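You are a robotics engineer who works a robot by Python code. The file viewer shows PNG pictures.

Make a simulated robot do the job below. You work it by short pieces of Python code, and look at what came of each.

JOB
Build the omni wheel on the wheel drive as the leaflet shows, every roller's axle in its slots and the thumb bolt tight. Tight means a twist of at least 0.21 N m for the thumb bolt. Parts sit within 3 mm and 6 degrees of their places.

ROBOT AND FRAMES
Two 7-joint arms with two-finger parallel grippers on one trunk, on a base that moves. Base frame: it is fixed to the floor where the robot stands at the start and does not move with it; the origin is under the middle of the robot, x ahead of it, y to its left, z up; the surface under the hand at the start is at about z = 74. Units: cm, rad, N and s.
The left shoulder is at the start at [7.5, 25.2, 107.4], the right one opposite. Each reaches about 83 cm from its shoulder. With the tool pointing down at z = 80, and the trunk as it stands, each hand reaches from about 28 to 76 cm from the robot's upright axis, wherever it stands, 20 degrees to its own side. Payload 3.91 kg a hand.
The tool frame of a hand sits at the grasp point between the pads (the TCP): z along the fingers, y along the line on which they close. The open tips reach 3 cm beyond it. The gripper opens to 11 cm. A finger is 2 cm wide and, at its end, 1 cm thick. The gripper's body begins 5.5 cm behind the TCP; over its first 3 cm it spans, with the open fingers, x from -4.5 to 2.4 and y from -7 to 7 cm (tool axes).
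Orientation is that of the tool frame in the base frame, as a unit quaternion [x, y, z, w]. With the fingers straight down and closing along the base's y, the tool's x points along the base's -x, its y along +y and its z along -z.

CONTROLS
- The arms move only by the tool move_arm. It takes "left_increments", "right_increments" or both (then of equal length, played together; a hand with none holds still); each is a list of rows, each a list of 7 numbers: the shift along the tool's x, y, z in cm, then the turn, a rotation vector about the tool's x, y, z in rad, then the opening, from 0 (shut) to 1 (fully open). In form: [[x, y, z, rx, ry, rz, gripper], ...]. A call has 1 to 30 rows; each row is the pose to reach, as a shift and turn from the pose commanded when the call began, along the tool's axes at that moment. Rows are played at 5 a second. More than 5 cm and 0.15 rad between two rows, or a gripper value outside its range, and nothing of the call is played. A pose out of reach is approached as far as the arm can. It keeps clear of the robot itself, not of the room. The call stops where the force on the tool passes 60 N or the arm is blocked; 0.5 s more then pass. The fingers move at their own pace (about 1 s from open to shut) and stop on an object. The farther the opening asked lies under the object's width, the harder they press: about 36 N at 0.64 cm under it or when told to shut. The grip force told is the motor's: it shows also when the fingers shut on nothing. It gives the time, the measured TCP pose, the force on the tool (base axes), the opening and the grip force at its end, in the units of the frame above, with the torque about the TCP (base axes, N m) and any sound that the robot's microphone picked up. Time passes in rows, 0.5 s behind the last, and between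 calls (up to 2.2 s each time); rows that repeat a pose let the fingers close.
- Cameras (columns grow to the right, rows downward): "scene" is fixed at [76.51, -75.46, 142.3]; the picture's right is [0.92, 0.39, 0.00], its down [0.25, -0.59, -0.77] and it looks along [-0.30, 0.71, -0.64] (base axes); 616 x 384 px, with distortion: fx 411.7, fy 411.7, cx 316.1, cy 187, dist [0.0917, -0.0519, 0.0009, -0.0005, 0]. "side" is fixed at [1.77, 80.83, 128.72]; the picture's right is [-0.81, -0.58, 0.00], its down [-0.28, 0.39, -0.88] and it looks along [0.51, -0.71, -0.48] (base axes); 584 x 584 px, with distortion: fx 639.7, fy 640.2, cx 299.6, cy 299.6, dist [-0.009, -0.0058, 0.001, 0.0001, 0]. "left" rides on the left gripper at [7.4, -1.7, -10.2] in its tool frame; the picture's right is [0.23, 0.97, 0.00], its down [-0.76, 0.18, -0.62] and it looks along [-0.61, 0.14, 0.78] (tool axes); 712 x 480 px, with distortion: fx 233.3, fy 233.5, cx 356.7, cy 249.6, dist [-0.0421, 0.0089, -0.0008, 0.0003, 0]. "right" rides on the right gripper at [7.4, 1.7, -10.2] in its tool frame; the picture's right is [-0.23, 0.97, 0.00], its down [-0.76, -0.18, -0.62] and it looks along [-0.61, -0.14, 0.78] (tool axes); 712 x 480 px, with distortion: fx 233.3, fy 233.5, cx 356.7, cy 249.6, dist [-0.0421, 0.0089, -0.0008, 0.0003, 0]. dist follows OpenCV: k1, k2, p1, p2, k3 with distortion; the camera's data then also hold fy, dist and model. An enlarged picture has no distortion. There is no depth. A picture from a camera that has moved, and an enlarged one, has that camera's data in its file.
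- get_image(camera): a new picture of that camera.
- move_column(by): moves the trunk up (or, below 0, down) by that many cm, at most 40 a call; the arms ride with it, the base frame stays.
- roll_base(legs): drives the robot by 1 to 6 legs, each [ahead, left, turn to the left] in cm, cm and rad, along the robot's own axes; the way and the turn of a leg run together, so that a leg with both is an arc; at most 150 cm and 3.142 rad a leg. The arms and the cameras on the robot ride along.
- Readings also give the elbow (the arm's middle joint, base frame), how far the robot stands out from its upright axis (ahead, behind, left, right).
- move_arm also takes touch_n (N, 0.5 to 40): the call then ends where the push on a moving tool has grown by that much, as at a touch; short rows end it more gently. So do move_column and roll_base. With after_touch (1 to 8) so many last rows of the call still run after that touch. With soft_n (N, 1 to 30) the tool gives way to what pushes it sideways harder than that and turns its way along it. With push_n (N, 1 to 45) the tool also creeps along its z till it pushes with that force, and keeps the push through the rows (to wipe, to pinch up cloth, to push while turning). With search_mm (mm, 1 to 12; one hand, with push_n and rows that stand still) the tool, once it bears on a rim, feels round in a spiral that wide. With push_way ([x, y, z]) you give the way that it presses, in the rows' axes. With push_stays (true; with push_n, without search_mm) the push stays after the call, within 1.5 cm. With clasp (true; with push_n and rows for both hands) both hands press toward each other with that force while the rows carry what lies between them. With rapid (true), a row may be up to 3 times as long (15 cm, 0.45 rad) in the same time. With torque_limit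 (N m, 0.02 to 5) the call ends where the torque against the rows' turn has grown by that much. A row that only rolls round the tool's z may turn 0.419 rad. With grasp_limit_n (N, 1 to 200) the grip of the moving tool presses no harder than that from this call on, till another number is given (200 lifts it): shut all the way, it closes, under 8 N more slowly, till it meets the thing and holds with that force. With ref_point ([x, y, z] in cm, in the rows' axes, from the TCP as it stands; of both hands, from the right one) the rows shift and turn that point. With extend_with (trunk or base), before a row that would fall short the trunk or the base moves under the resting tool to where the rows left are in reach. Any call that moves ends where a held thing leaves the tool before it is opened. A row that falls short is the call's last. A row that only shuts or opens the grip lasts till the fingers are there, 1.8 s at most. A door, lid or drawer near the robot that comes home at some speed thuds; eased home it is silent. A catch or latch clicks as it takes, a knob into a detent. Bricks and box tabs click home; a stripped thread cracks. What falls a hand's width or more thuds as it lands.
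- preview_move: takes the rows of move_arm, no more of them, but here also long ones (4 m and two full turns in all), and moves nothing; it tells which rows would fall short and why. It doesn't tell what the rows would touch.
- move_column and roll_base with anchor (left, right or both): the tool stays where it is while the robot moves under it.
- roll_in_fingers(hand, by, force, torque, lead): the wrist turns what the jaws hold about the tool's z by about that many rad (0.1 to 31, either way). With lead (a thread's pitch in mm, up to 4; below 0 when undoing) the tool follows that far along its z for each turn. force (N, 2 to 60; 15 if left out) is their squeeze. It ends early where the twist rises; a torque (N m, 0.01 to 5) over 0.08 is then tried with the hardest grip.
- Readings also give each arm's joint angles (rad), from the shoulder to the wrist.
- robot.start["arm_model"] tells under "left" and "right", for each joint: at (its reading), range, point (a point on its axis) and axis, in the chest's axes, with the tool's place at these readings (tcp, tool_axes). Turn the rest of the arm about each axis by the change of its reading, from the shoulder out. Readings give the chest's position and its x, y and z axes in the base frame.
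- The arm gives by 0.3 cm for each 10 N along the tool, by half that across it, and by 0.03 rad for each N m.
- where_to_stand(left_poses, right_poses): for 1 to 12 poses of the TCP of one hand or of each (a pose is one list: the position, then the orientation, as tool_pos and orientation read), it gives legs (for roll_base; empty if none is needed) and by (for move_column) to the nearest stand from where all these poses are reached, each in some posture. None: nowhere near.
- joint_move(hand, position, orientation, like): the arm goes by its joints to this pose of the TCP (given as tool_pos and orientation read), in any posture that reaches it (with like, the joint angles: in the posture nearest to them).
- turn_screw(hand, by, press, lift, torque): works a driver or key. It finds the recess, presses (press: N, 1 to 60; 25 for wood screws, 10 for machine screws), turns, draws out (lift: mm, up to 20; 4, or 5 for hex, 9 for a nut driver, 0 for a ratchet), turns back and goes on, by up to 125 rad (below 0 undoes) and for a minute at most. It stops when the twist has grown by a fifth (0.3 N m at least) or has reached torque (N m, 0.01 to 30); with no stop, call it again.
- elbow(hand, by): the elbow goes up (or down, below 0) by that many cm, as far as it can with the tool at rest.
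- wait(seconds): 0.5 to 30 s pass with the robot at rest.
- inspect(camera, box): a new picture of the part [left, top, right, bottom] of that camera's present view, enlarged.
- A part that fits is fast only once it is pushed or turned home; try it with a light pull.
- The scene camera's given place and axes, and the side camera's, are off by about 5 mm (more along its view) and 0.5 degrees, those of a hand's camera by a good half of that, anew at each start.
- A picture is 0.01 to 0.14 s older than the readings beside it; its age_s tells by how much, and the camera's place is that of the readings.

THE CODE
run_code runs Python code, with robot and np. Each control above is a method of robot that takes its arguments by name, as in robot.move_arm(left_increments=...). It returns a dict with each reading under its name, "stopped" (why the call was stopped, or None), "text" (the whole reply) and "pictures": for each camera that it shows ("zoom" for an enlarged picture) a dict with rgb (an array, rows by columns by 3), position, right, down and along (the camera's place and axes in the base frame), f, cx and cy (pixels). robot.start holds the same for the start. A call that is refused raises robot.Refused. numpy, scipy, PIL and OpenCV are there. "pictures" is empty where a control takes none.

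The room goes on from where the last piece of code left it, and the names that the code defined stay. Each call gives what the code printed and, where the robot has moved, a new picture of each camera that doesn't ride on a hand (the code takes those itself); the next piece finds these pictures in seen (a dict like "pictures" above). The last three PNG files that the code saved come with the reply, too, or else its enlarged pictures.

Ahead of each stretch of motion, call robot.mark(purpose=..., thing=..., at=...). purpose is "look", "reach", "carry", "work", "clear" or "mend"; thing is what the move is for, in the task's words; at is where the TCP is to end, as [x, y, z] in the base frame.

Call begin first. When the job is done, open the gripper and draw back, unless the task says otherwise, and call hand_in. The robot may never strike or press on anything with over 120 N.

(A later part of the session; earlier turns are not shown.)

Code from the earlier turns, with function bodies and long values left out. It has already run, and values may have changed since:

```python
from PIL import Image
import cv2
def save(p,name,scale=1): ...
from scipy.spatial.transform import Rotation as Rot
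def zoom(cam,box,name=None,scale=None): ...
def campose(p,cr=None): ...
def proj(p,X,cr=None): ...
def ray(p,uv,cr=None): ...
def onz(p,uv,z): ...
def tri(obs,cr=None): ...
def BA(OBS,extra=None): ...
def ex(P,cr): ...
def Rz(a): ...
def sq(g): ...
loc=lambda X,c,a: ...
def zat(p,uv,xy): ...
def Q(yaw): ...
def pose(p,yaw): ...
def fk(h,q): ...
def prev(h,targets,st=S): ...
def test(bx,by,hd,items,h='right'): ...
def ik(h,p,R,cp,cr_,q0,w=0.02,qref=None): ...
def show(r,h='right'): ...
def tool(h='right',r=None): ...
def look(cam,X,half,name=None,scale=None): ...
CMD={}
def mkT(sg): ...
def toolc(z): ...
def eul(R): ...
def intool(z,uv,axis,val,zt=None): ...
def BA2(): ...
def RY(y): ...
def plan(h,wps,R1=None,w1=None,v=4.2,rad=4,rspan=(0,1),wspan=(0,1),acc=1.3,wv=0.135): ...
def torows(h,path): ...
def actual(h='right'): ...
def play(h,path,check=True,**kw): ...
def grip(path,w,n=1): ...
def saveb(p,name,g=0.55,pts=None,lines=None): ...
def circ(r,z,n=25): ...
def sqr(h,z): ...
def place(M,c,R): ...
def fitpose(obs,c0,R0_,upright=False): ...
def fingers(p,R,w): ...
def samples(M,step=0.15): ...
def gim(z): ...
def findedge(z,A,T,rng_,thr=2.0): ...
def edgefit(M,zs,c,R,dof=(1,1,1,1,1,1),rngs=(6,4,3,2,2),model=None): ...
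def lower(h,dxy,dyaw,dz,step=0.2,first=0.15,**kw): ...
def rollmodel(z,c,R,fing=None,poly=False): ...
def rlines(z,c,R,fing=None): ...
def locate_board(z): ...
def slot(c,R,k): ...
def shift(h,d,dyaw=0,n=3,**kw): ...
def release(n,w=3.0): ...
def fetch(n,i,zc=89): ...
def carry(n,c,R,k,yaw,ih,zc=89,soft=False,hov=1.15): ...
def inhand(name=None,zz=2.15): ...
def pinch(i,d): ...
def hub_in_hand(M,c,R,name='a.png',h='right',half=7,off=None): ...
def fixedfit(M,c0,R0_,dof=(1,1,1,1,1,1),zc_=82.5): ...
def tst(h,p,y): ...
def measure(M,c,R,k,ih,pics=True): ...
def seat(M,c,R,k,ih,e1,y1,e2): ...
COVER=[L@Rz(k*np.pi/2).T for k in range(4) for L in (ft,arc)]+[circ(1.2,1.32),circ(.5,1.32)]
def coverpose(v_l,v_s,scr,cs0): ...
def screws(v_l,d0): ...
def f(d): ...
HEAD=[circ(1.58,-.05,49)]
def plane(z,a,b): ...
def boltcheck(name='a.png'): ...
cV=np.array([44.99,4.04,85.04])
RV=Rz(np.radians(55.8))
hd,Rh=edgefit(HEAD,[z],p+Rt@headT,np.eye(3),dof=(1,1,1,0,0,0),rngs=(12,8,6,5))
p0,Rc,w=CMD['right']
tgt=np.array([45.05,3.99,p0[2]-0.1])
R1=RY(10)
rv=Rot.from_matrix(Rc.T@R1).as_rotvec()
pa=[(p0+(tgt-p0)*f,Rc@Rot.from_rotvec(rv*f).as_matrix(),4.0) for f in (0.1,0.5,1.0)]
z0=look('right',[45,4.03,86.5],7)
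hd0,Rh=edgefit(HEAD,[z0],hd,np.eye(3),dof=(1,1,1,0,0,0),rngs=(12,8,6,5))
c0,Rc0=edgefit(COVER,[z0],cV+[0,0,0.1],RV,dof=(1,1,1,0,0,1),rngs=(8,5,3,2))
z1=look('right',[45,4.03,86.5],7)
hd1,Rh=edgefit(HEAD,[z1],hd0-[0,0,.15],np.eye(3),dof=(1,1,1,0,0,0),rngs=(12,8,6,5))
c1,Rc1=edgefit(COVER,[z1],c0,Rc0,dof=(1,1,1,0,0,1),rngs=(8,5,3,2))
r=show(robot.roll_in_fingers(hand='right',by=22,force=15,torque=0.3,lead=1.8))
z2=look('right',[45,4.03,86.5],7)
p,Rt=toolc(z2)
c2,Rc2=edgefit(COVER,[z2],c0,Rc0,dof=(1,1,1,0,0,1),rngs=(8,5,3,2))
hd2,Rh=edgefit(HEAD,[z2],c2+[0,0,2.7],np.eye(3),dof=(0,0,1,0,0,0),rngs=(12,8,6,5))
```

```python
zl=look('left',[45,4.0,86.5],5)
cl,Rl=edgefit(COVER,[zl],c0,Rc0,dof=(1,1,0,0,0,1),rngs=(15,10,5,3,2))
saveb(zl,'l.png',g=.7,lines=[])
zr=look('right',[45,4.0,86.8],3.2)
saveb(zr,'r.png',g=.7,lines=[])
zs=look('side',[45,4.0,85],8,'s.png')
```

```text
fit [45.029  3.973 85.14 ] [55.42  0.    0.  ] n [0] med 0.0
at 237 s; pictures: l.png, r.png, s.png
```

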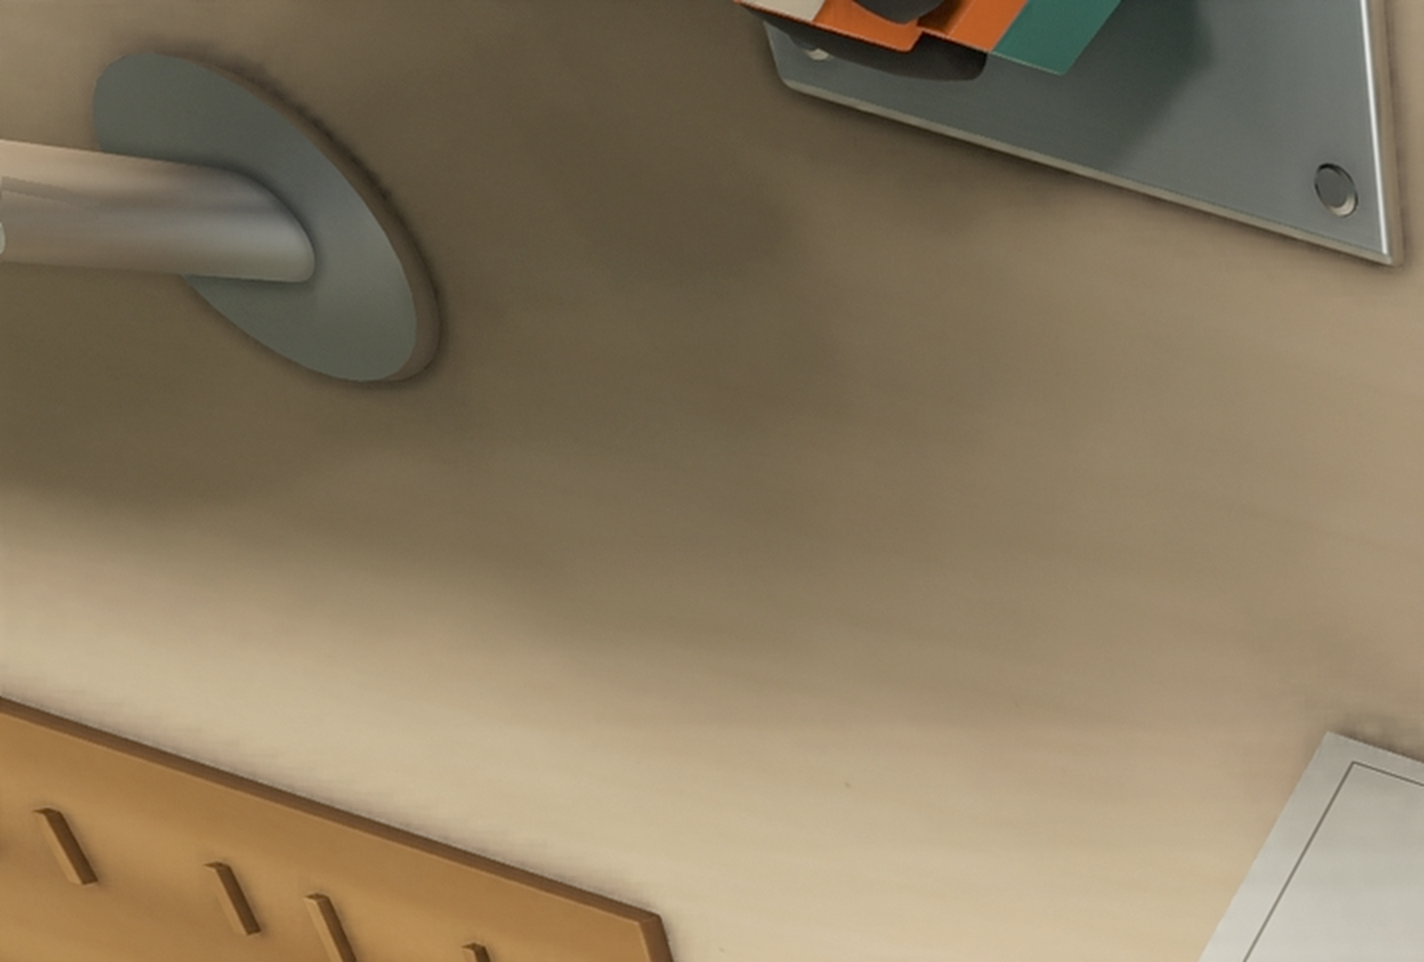

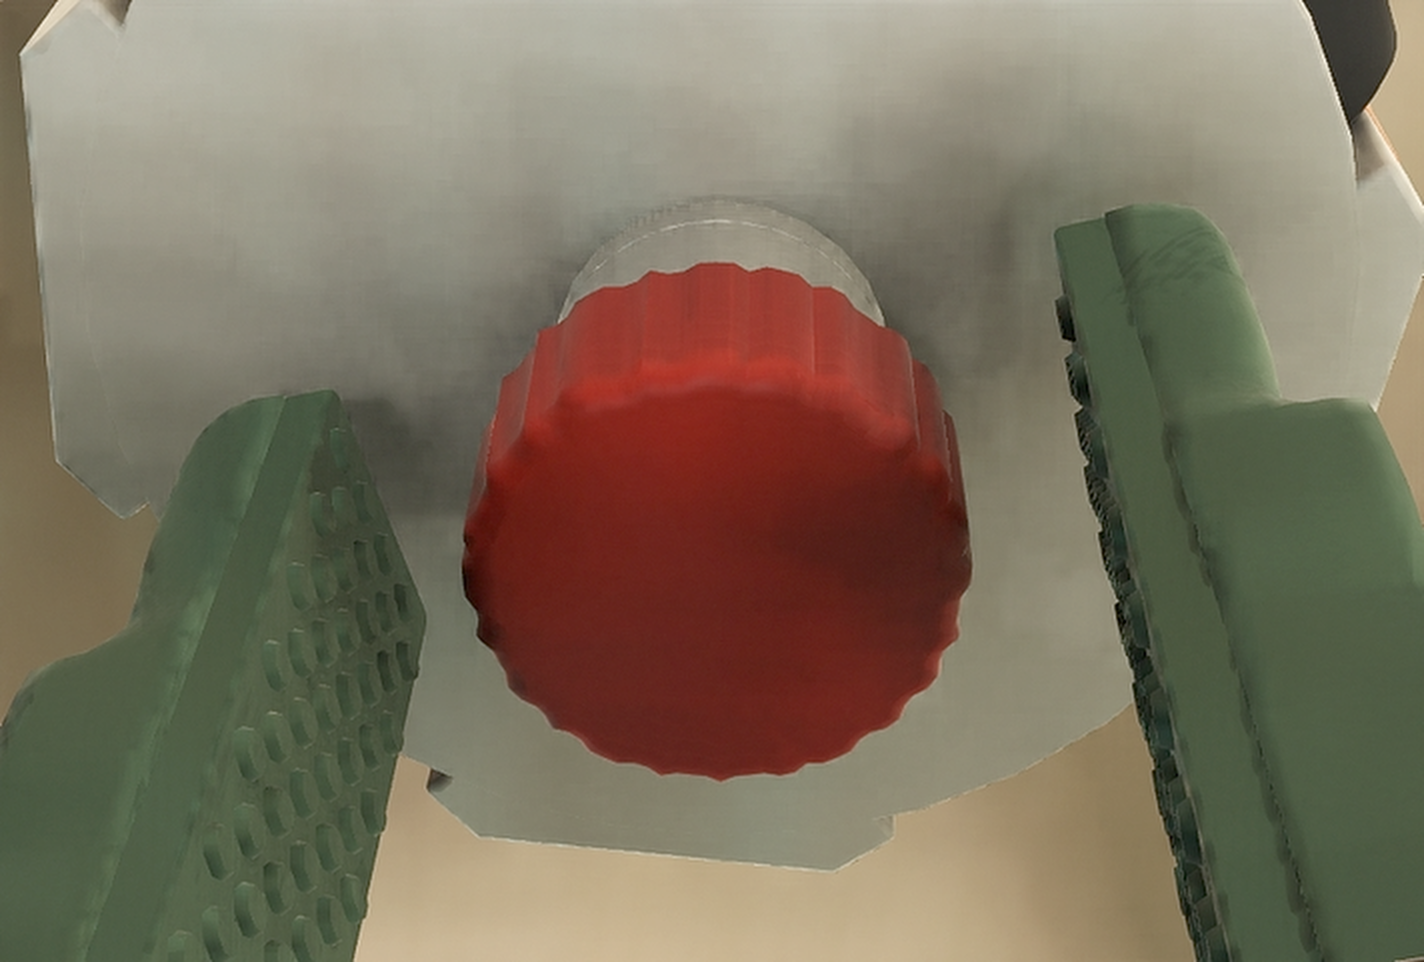

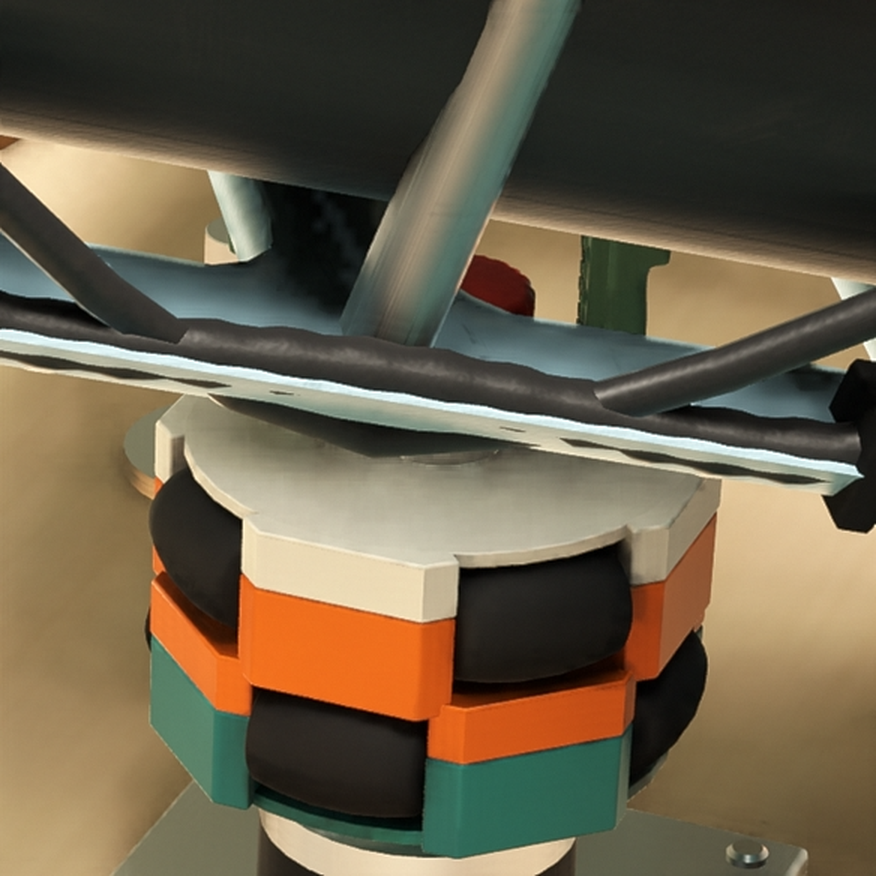

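```python
print(cV, [ (np.array(L).min(0).round(2),np.array(L).max(0).round(2)) for L in COVER][-3:])
ax=np.array([45.03,4.0])
L=lambda z:[circ(1.6,0)+[ax[0],ax[1],z]]
saveb(zs,'s.png',g=.8,lines=place(COVER,cV,RV)+L(87.72)+L(88.3))
for uv in [(718,197),(718,220),(718,263),(718,365),(722,780),(462,560),(971,560)]:
    C,d=ray(zr,uv); print(uv,[onz(zr,uv,zz).round(2) for zz in (85.1,86.4,87.0,87.7,88.3)])
pl=robot.get_image(camera='left')['pictures']['left']; Image.fromarray(np.asarray(pl['rgb'])).resize((1424,960)).save('l.png')
```

```text
[44.99  4.04 85.04] [(array([-1.55, -4.53,  0.  ]), array([ 1.55, -4.26,  0.  ])), (array([-1.2 , -1.2 ,  1.32]), array([1.2 , 1.2 , 1.32])), (array([-0.5 , -0.5 ,  1.32]), array([0.5 , 0.5 , 1.32]))]
(718, 197) [array([44.62,  5.22, 85.1 ]), array([44.48,  5.78, 86.4 ]), array([44.41,  6.04, 87.  ]), array([44.34,  6.34, 87.7 ]), array([44.27,  6.59, 88.3 ])]
(718, 220) [array([44.67,  5.06, 85.1 ]), array([44.52,  5.63, 86.4 ]), array([44.46,  5.89, 87.  ]), array([44.38,  6.2 , 87.7 ]), array([44.31,  6.47, 88.3 ])]
(718, 263) [array([44.76,  4.75, 85.1 ]), array([44.61,  5.35, 86.4 ]), array([44.54,  5.63, 87.  ]), array([44.46,  5.95, 87.7 ]), array([44.39,  6.23, 88.3 ])]
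(718, 365) [array([45.  ,  3.98, 85.1 ]), array([44.82,  4.65, 86.4 ]), array([44.74,  4.96, 87.  ]), array([44.65,  5.32, 87.7 ]), array([44.57,  5.63, 88.3 ])]
(722, 780) [array([46.17,  0.27, 85.1 ]), array([45.89,  1.28, 86.4 ]), array([45.76,  1.74, 87.  ]), array([45.61,  2.28, 87.7 ]), array([45.48,  2.74, 88.3 ])]
(462, 560) [array([43.59,  1.75, 85.1 ]), array([43.54,  2.62, 86.4 ]), array([43.52,  3.02, 87.  ]), array([43.5 ,  3.49, 87.7 ]), array([43.47,  3.89, 88.3 ])]
(971, 560) [array([47.37,  2.98, 85.1 ]), array([46.98,  3.74, 86.4 ]), array([46.8 ,  4.09, 87.  ]), array([46.59,  4.5 , 87.7 ]), array([46.41,  4.85, 88.3 ])]
at 237 s; pictures: s.png, l.png
```

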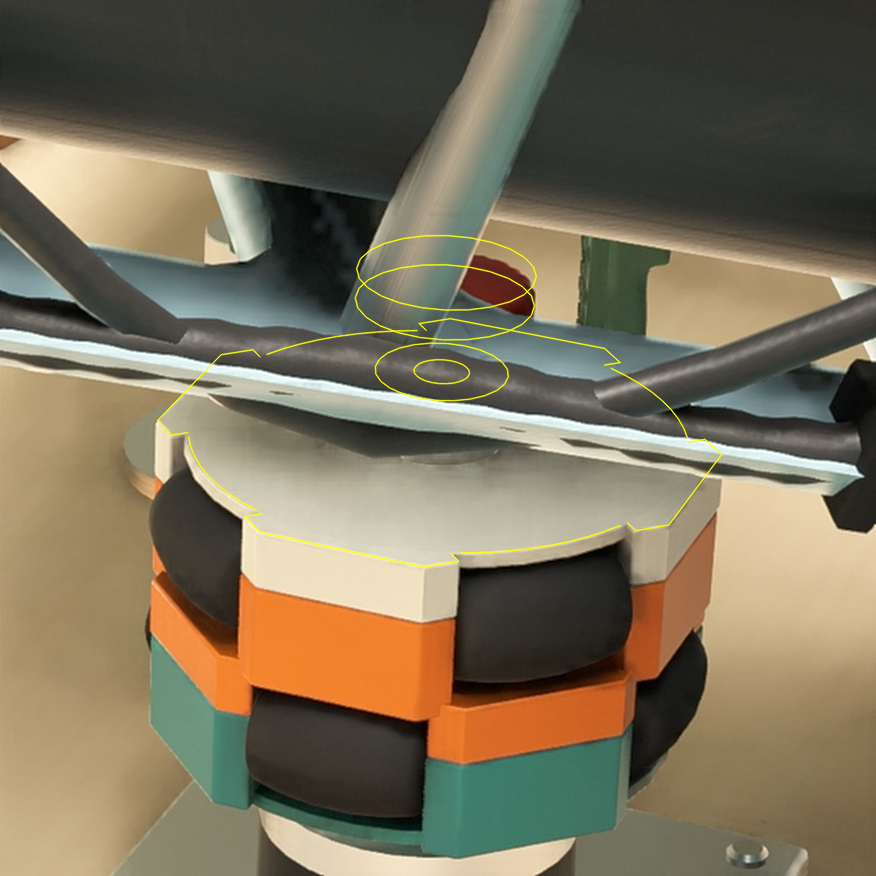

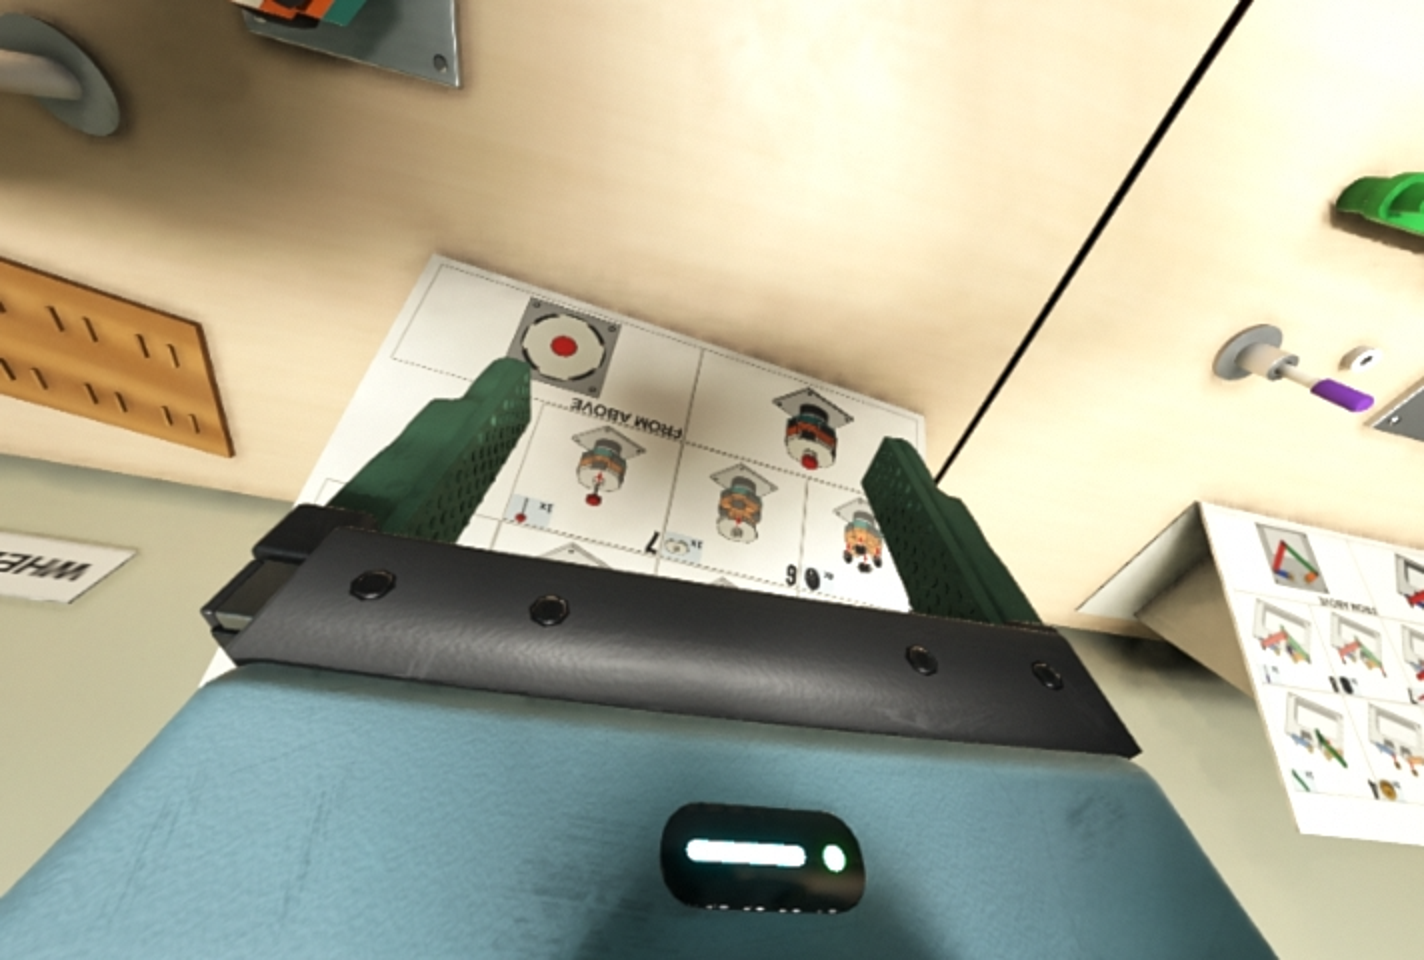

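```python
zq=zoom('left',[407-40,214-40,407+40,214+40],None,None)
im=np.asarray(zq['rgb']); print(im.shape)
Image.fromarray(cv2.resize(im[::-1,::-1],None,fx=2.5,fy=2.5,interpolation=cv2.INTER_LANCZOS4)).save('q.png')
zq2=zoom('side',[104-49,390-49,104+49,390+49],'q2.png',None)
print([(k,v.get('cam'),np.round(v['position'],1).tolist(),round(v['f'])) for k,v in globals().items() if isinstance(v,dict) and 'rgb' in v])
```

```text
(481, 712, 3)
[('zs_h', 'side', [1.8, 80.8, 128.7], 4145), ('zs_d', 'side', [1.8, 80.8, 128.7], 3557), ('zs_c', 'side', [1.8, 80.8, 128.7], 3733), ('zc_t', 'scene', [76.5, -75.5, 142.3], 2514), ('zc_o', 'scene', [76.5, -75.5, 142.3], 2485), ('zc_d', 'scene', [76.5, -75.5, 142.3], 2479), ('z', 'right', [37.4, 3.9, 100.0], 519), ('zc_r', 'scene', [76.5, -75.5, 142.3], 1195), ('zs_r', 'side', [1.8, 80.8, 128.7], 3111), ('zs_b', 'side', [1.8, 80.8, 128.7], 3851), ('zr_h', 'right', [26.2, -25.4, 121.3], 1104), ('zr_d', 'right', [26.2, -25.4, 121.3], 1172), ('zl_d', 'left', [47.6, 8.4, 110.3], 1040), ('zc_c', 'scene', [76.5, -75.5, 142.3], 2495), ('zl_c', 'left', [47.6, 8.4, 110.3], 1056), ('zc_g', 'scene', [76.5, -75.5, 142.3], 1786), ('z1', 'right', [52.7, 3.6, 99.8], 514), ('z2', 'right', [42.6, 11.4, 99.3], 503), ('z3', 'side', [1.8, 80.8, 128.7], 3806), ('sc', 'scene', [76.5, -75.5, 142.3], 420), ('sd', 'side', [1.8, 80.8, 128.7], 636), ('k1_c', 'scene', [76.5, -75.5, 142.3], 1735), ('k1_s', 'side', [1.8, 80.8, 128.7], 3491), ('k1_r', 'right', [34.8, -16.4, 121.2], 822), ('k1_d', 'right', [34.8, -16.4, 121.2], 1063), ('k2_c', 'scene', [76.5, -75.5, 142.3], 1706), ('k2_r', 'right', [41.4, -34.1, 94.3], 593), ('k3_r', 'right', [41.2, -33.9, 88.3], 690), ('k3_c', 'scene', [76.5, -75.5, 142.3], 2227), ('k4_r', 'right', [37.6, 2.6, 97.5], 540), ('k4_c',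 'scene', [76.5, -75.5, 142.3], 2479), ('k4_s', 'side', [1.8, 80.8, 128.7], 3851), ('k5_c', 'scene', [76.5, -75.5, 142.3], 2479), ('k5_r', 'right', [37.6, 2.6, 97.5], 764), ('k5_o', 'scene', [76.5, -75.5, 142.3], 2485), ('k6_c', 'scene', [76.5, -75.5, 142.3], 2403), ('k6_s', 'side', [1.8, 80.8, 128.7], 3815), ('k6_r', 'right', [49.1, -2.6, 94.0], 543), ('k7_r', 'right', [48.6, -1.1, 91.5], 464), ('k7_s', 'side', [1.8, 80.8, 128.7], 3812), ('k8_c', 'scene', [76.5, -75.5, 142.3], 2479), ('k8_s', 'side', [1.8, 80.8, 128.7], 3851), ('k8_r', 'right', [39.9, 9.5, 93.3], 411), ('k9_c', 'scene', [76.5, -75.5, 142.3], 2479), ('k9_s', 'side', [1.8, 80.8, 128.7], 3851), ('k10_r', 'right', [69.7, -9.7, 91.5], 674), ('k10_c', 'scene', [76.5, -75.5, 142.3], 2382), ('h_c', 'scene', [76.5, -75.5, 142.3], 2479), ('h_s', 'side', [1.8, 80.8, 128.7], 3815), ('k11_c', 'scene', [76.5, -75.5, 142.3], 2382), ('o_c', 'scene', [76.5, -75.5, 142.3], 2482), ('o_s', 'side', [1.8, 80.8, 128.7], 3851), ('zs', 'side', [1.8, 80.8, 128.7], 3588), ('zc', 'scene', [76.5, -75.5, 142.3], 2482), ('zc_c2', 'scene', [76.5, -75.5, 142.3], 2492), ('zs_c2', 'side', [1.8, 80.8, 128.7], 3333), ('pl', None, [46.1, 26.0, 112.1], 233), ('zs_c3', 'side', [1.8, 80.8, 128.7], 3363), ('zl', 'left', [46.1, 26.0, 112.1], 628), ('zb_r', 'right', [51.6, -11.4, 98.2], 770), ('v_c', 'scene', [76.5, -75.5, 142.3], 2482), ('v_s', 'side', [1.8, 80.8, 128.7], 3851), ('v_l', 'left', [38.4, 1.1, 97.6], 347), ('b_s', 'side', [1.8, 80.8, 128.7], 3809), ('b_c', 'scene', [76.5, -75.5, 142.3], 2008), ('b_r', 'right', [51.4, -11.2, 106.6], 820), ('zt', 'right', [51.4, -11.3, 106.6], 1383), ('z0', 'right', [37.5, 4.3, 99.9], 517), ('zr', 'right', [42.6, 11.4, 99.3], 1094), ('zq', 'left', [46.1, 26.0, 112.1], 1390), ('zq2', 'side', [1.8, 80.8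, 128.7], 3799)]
at 237 s; pictures: q.png, q2.png
```

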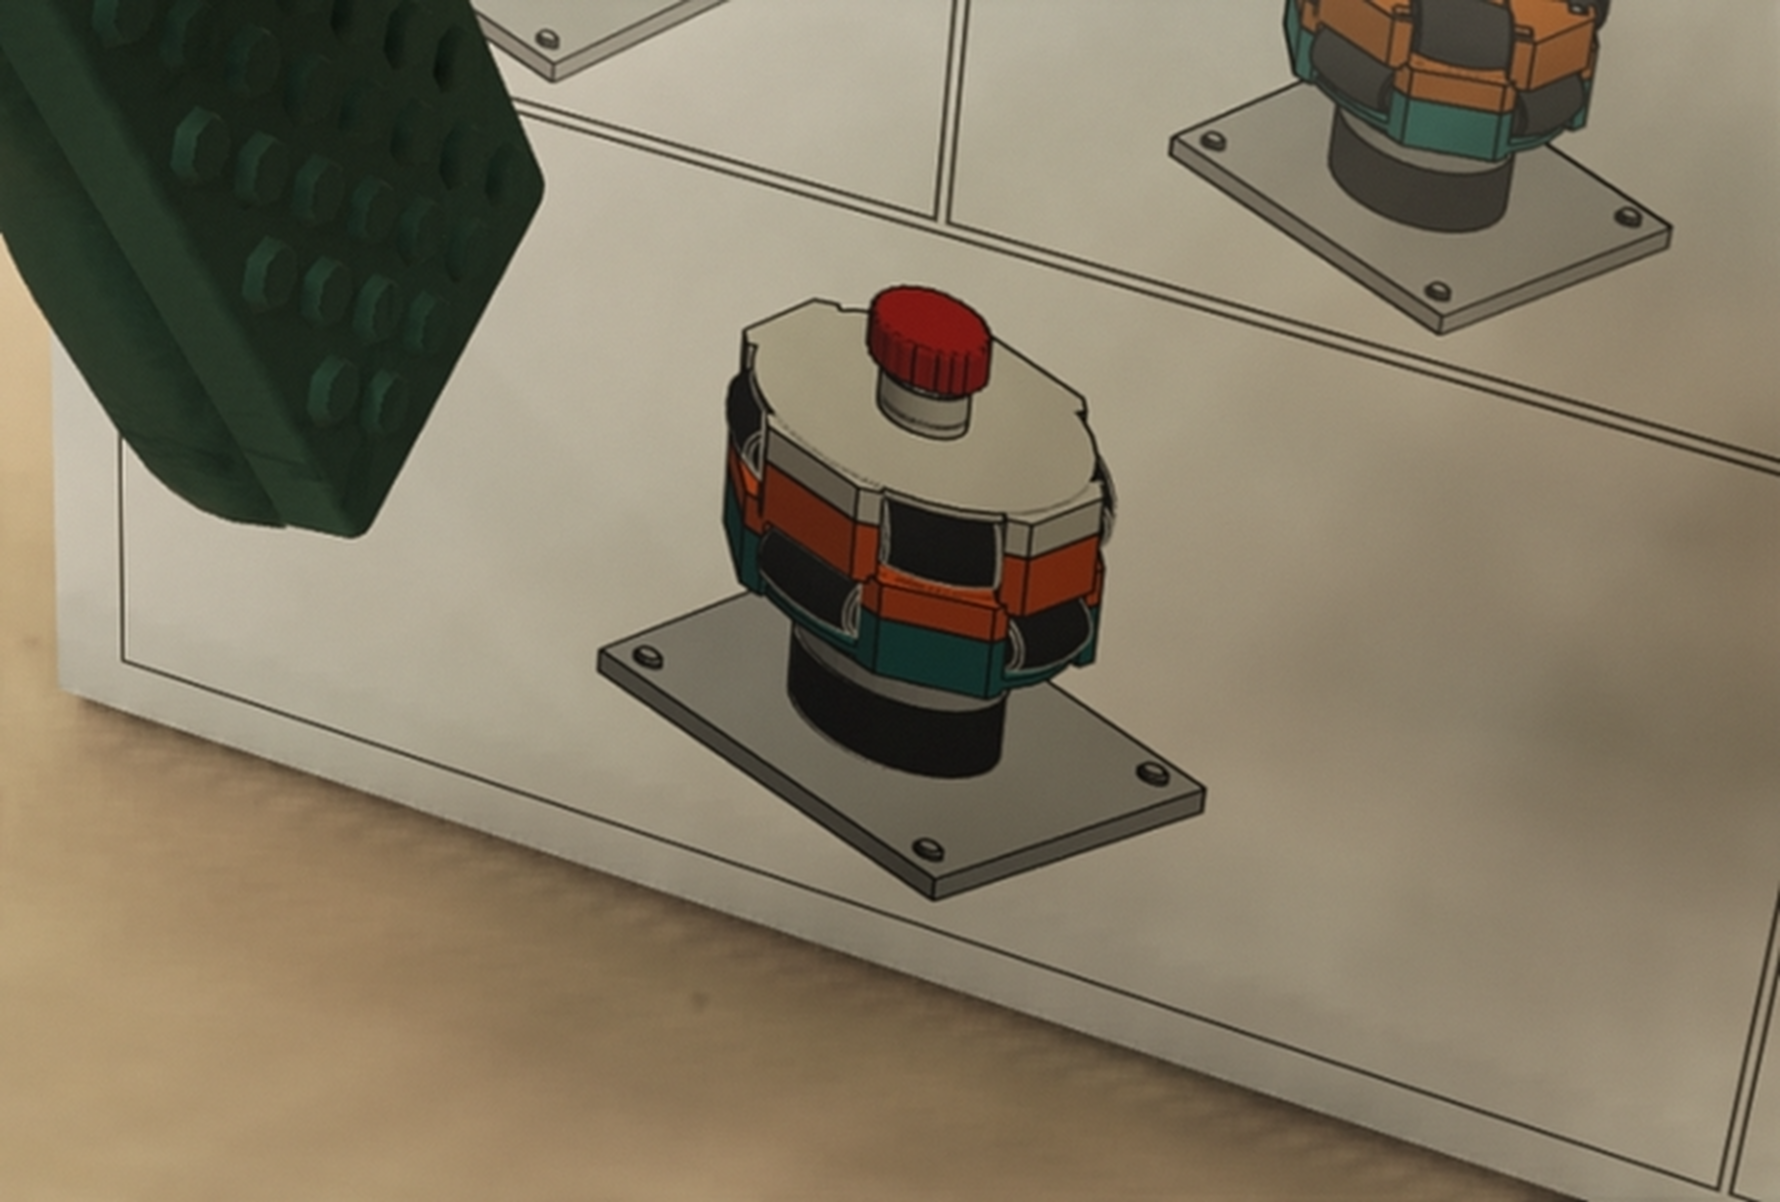

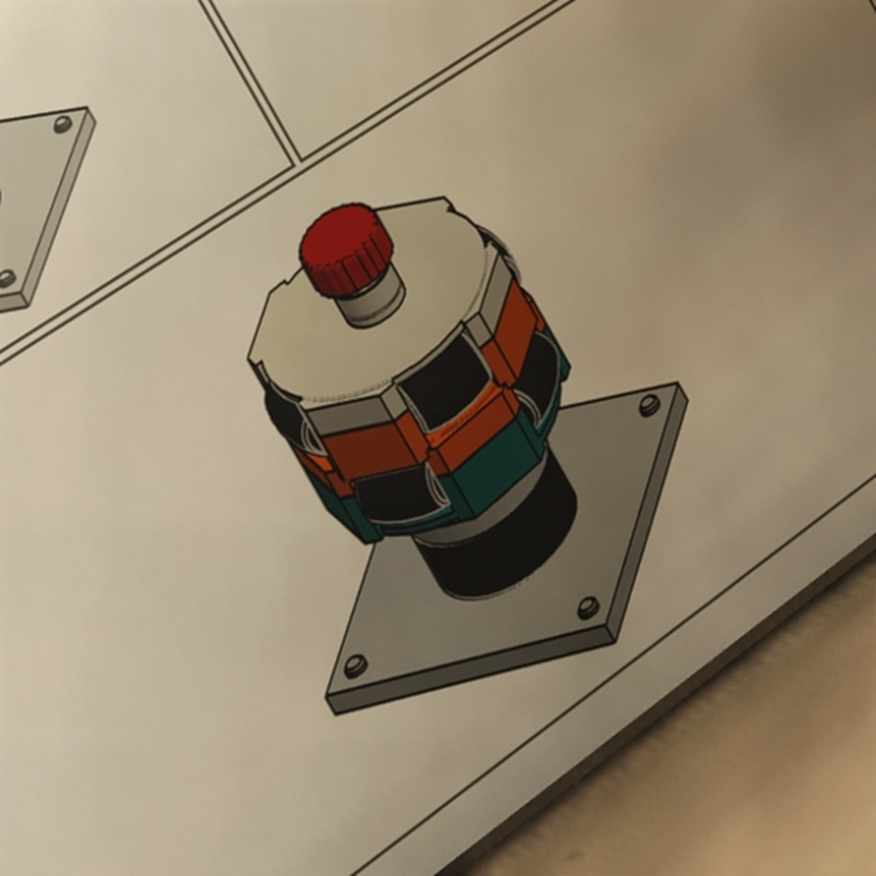

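```python
p,Rt=actual('right'); CMD['right']=[p,Rt,4.78]
end=[47,-22,102]
robot.mark(purpose='clear',thing='thumb bolt',at=end)
pa=plan('right',[p+[0,0,9],end],R1=RY(-10),w1=11,rad=5,rspan=(0.2,1),wspan=(0,0.5))
r=play('right',pa)
f_c=look('scene',[45,4,82],9,'c.png')
f_s=look('side',[45,4,82],9,'s.png')
f_r=look('right',[45,4,82],9,'r.png')
```

```text
t 239.6 stop None pos [47.14, -22.07, 101.98] yaw,tx,ty [-9.98  0.14  0.33] F [0.1, 0.6, 0.5] T [-0.01, -0.04, 0.03] w 10.98 g 0.0
   q [2.176, 1.349, -0.99, 2.492, -1.035, 1.923, -1.461] elb [42.79, -50.11, 108.74] base [11.24, 0.56, 0.255] chest [17.04, 2.02, 107.81]
    ["right joints allow a turn about the tool's z of: [4.538, -1.571]"]
   actual [ 47.011 -22.176 101.938] [-9.94  0.2   0.34] err [ 0.011 -0.176 -0.062] rows 12
at 240 s; pictures: scene, side, c.png, s.png, r.png
```

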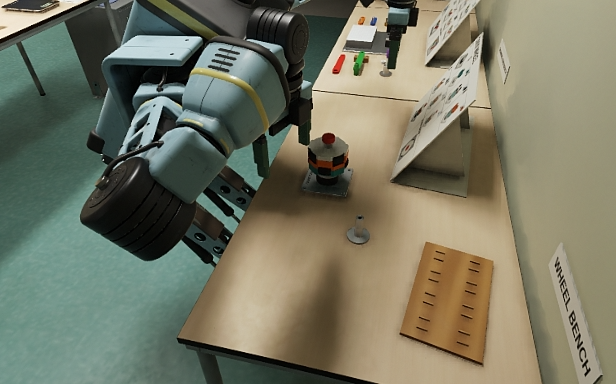

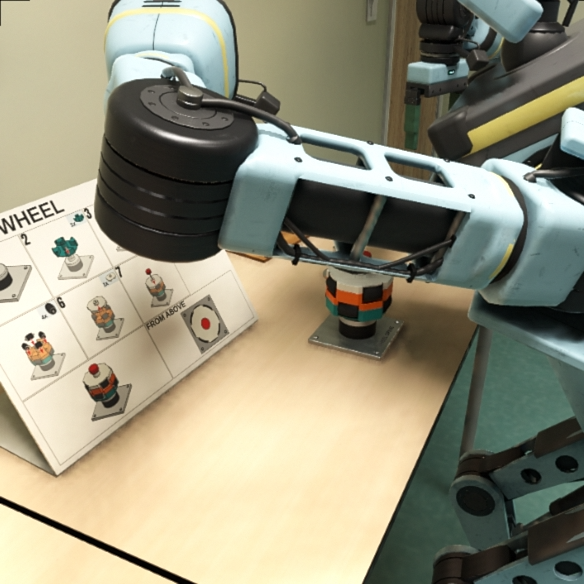

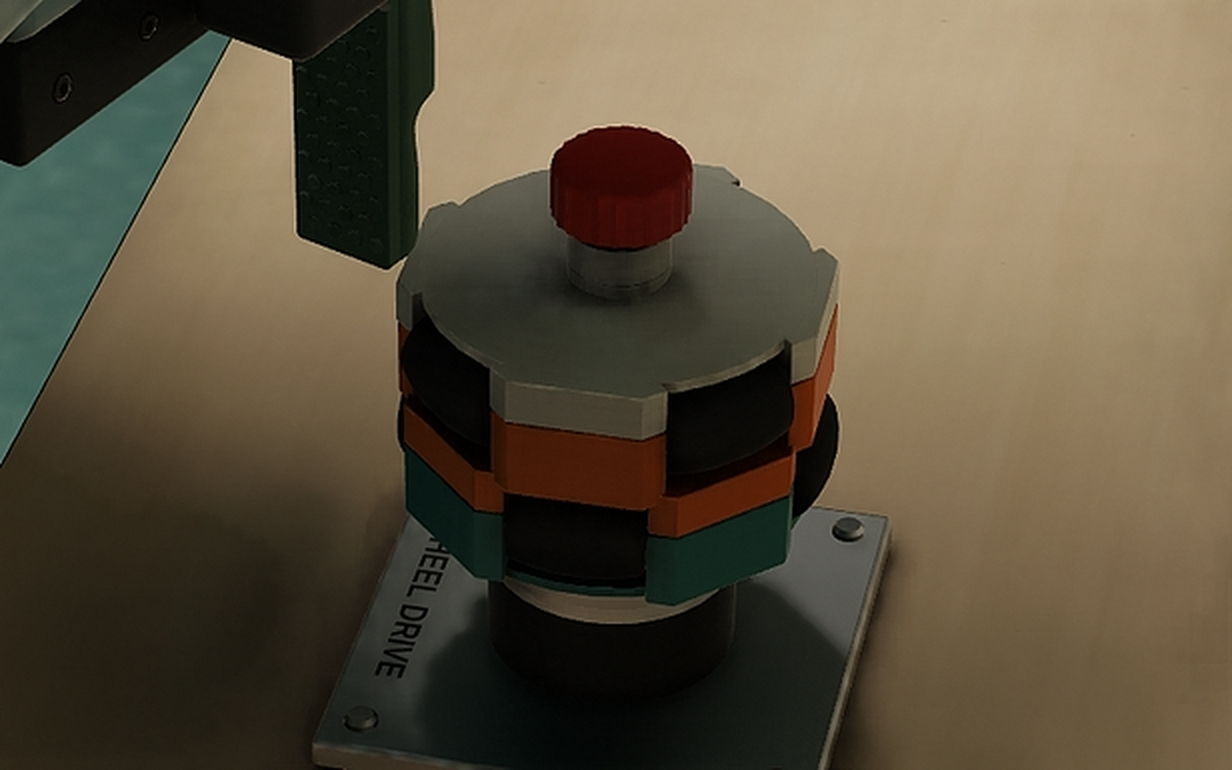

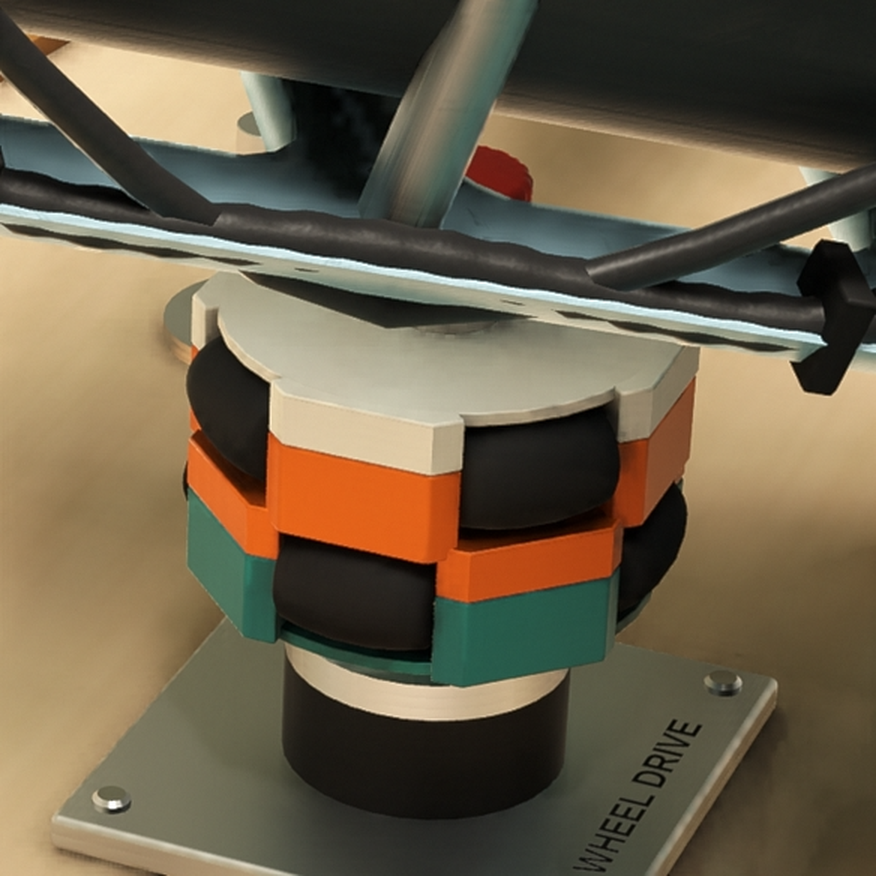

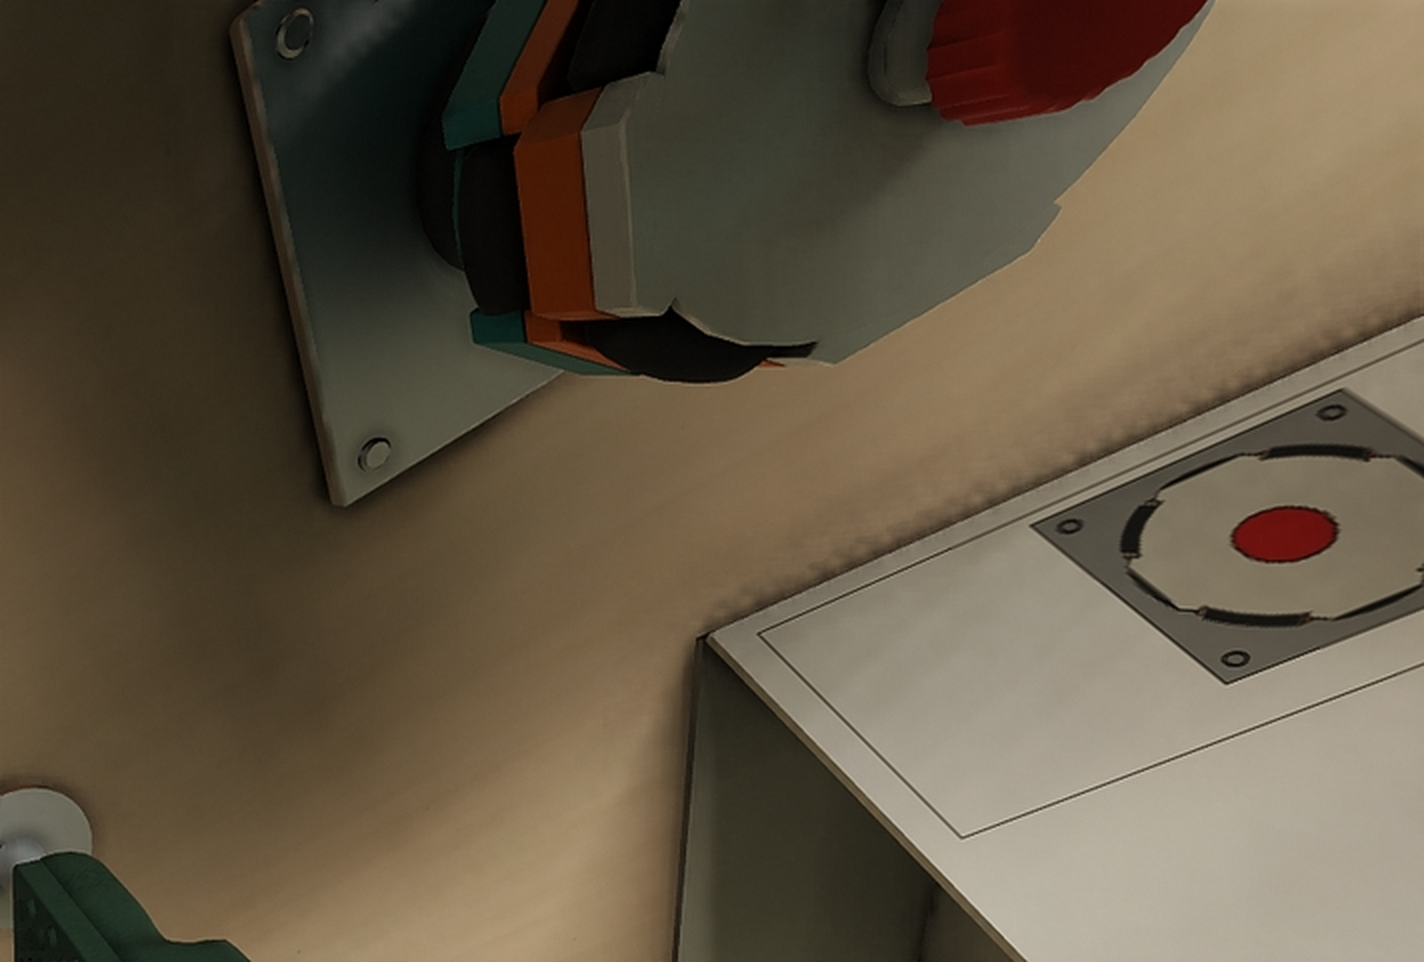

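```python
a=np.asarray(robot.start['pictures']['scene']['rgb']); b=np.asarray(robot.get_image(camera='scene')['pictures']['scene']['rgb'])
Image.fromarray(cv2.resize(np.vstack([a,b]),None,fx=1.8,fy=1.8,interpolation=cv2.INTER_LANCZOS4)).save('cmp.png')
saveb(f_c,'c.png',g=.55,lines=place(COVER,cV,RV)+[circ(1.6,0)+[45.03,4.0,88.0]])
```

```text
at 240 s; pictures: cmp.png, c.png
```

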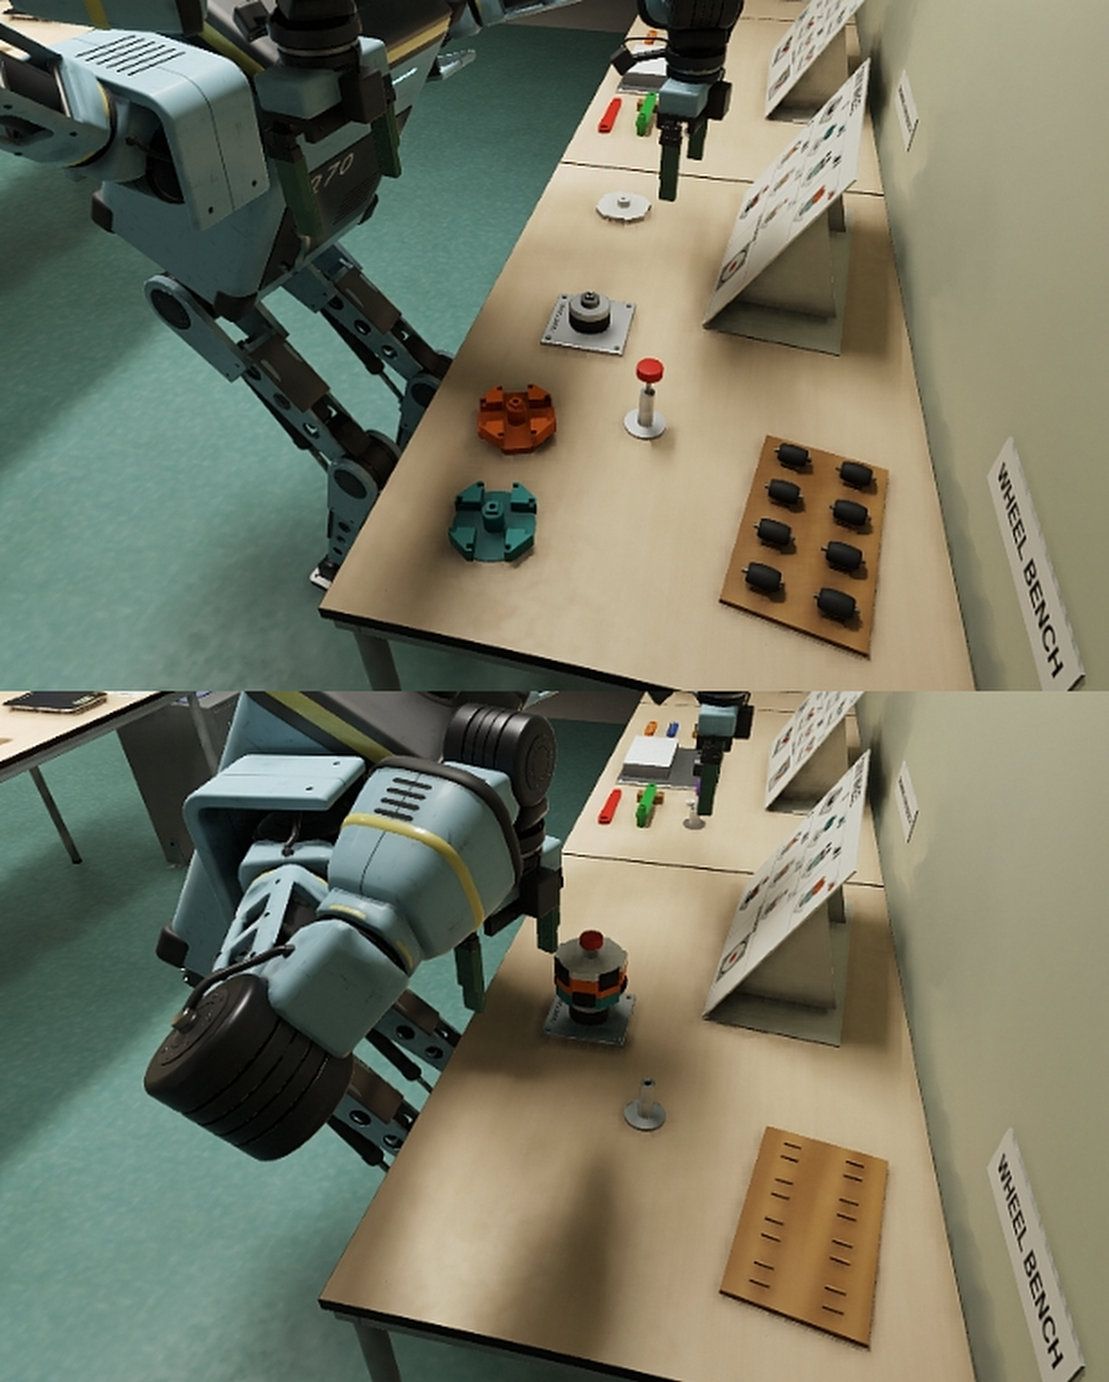

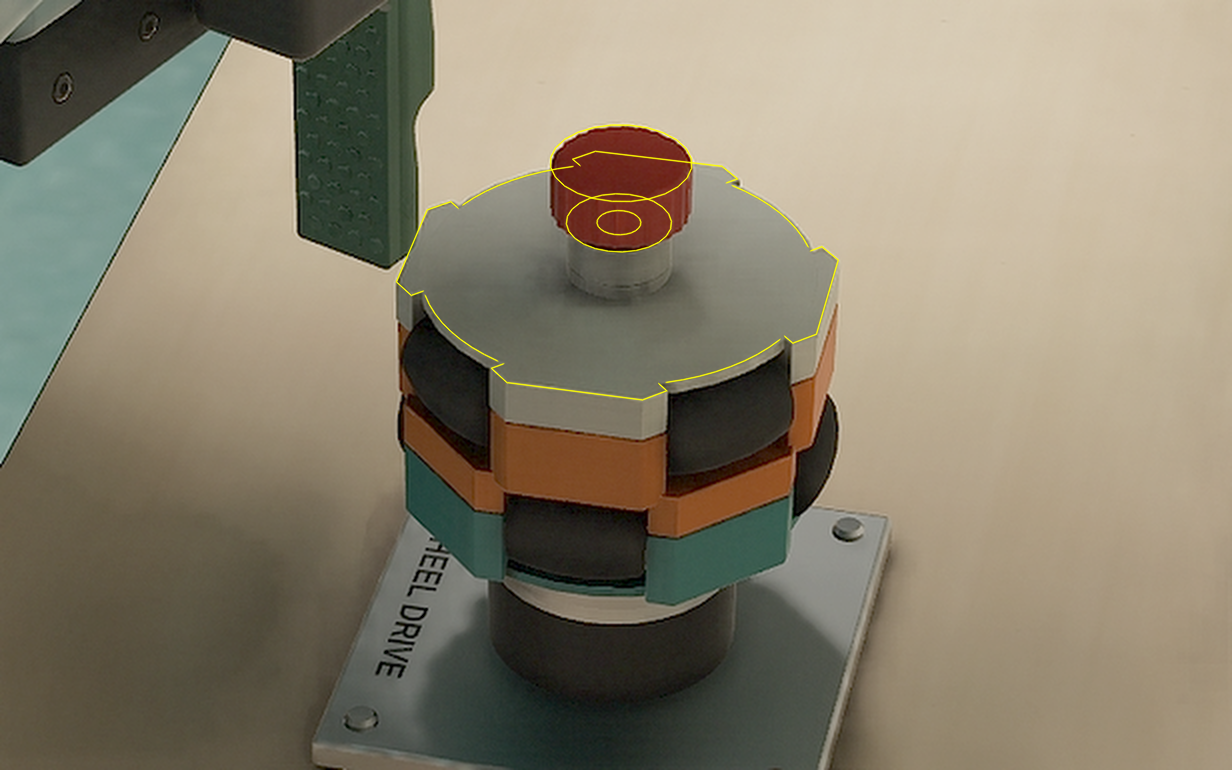

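Request:
hand_in()

```text
Handed in.
```

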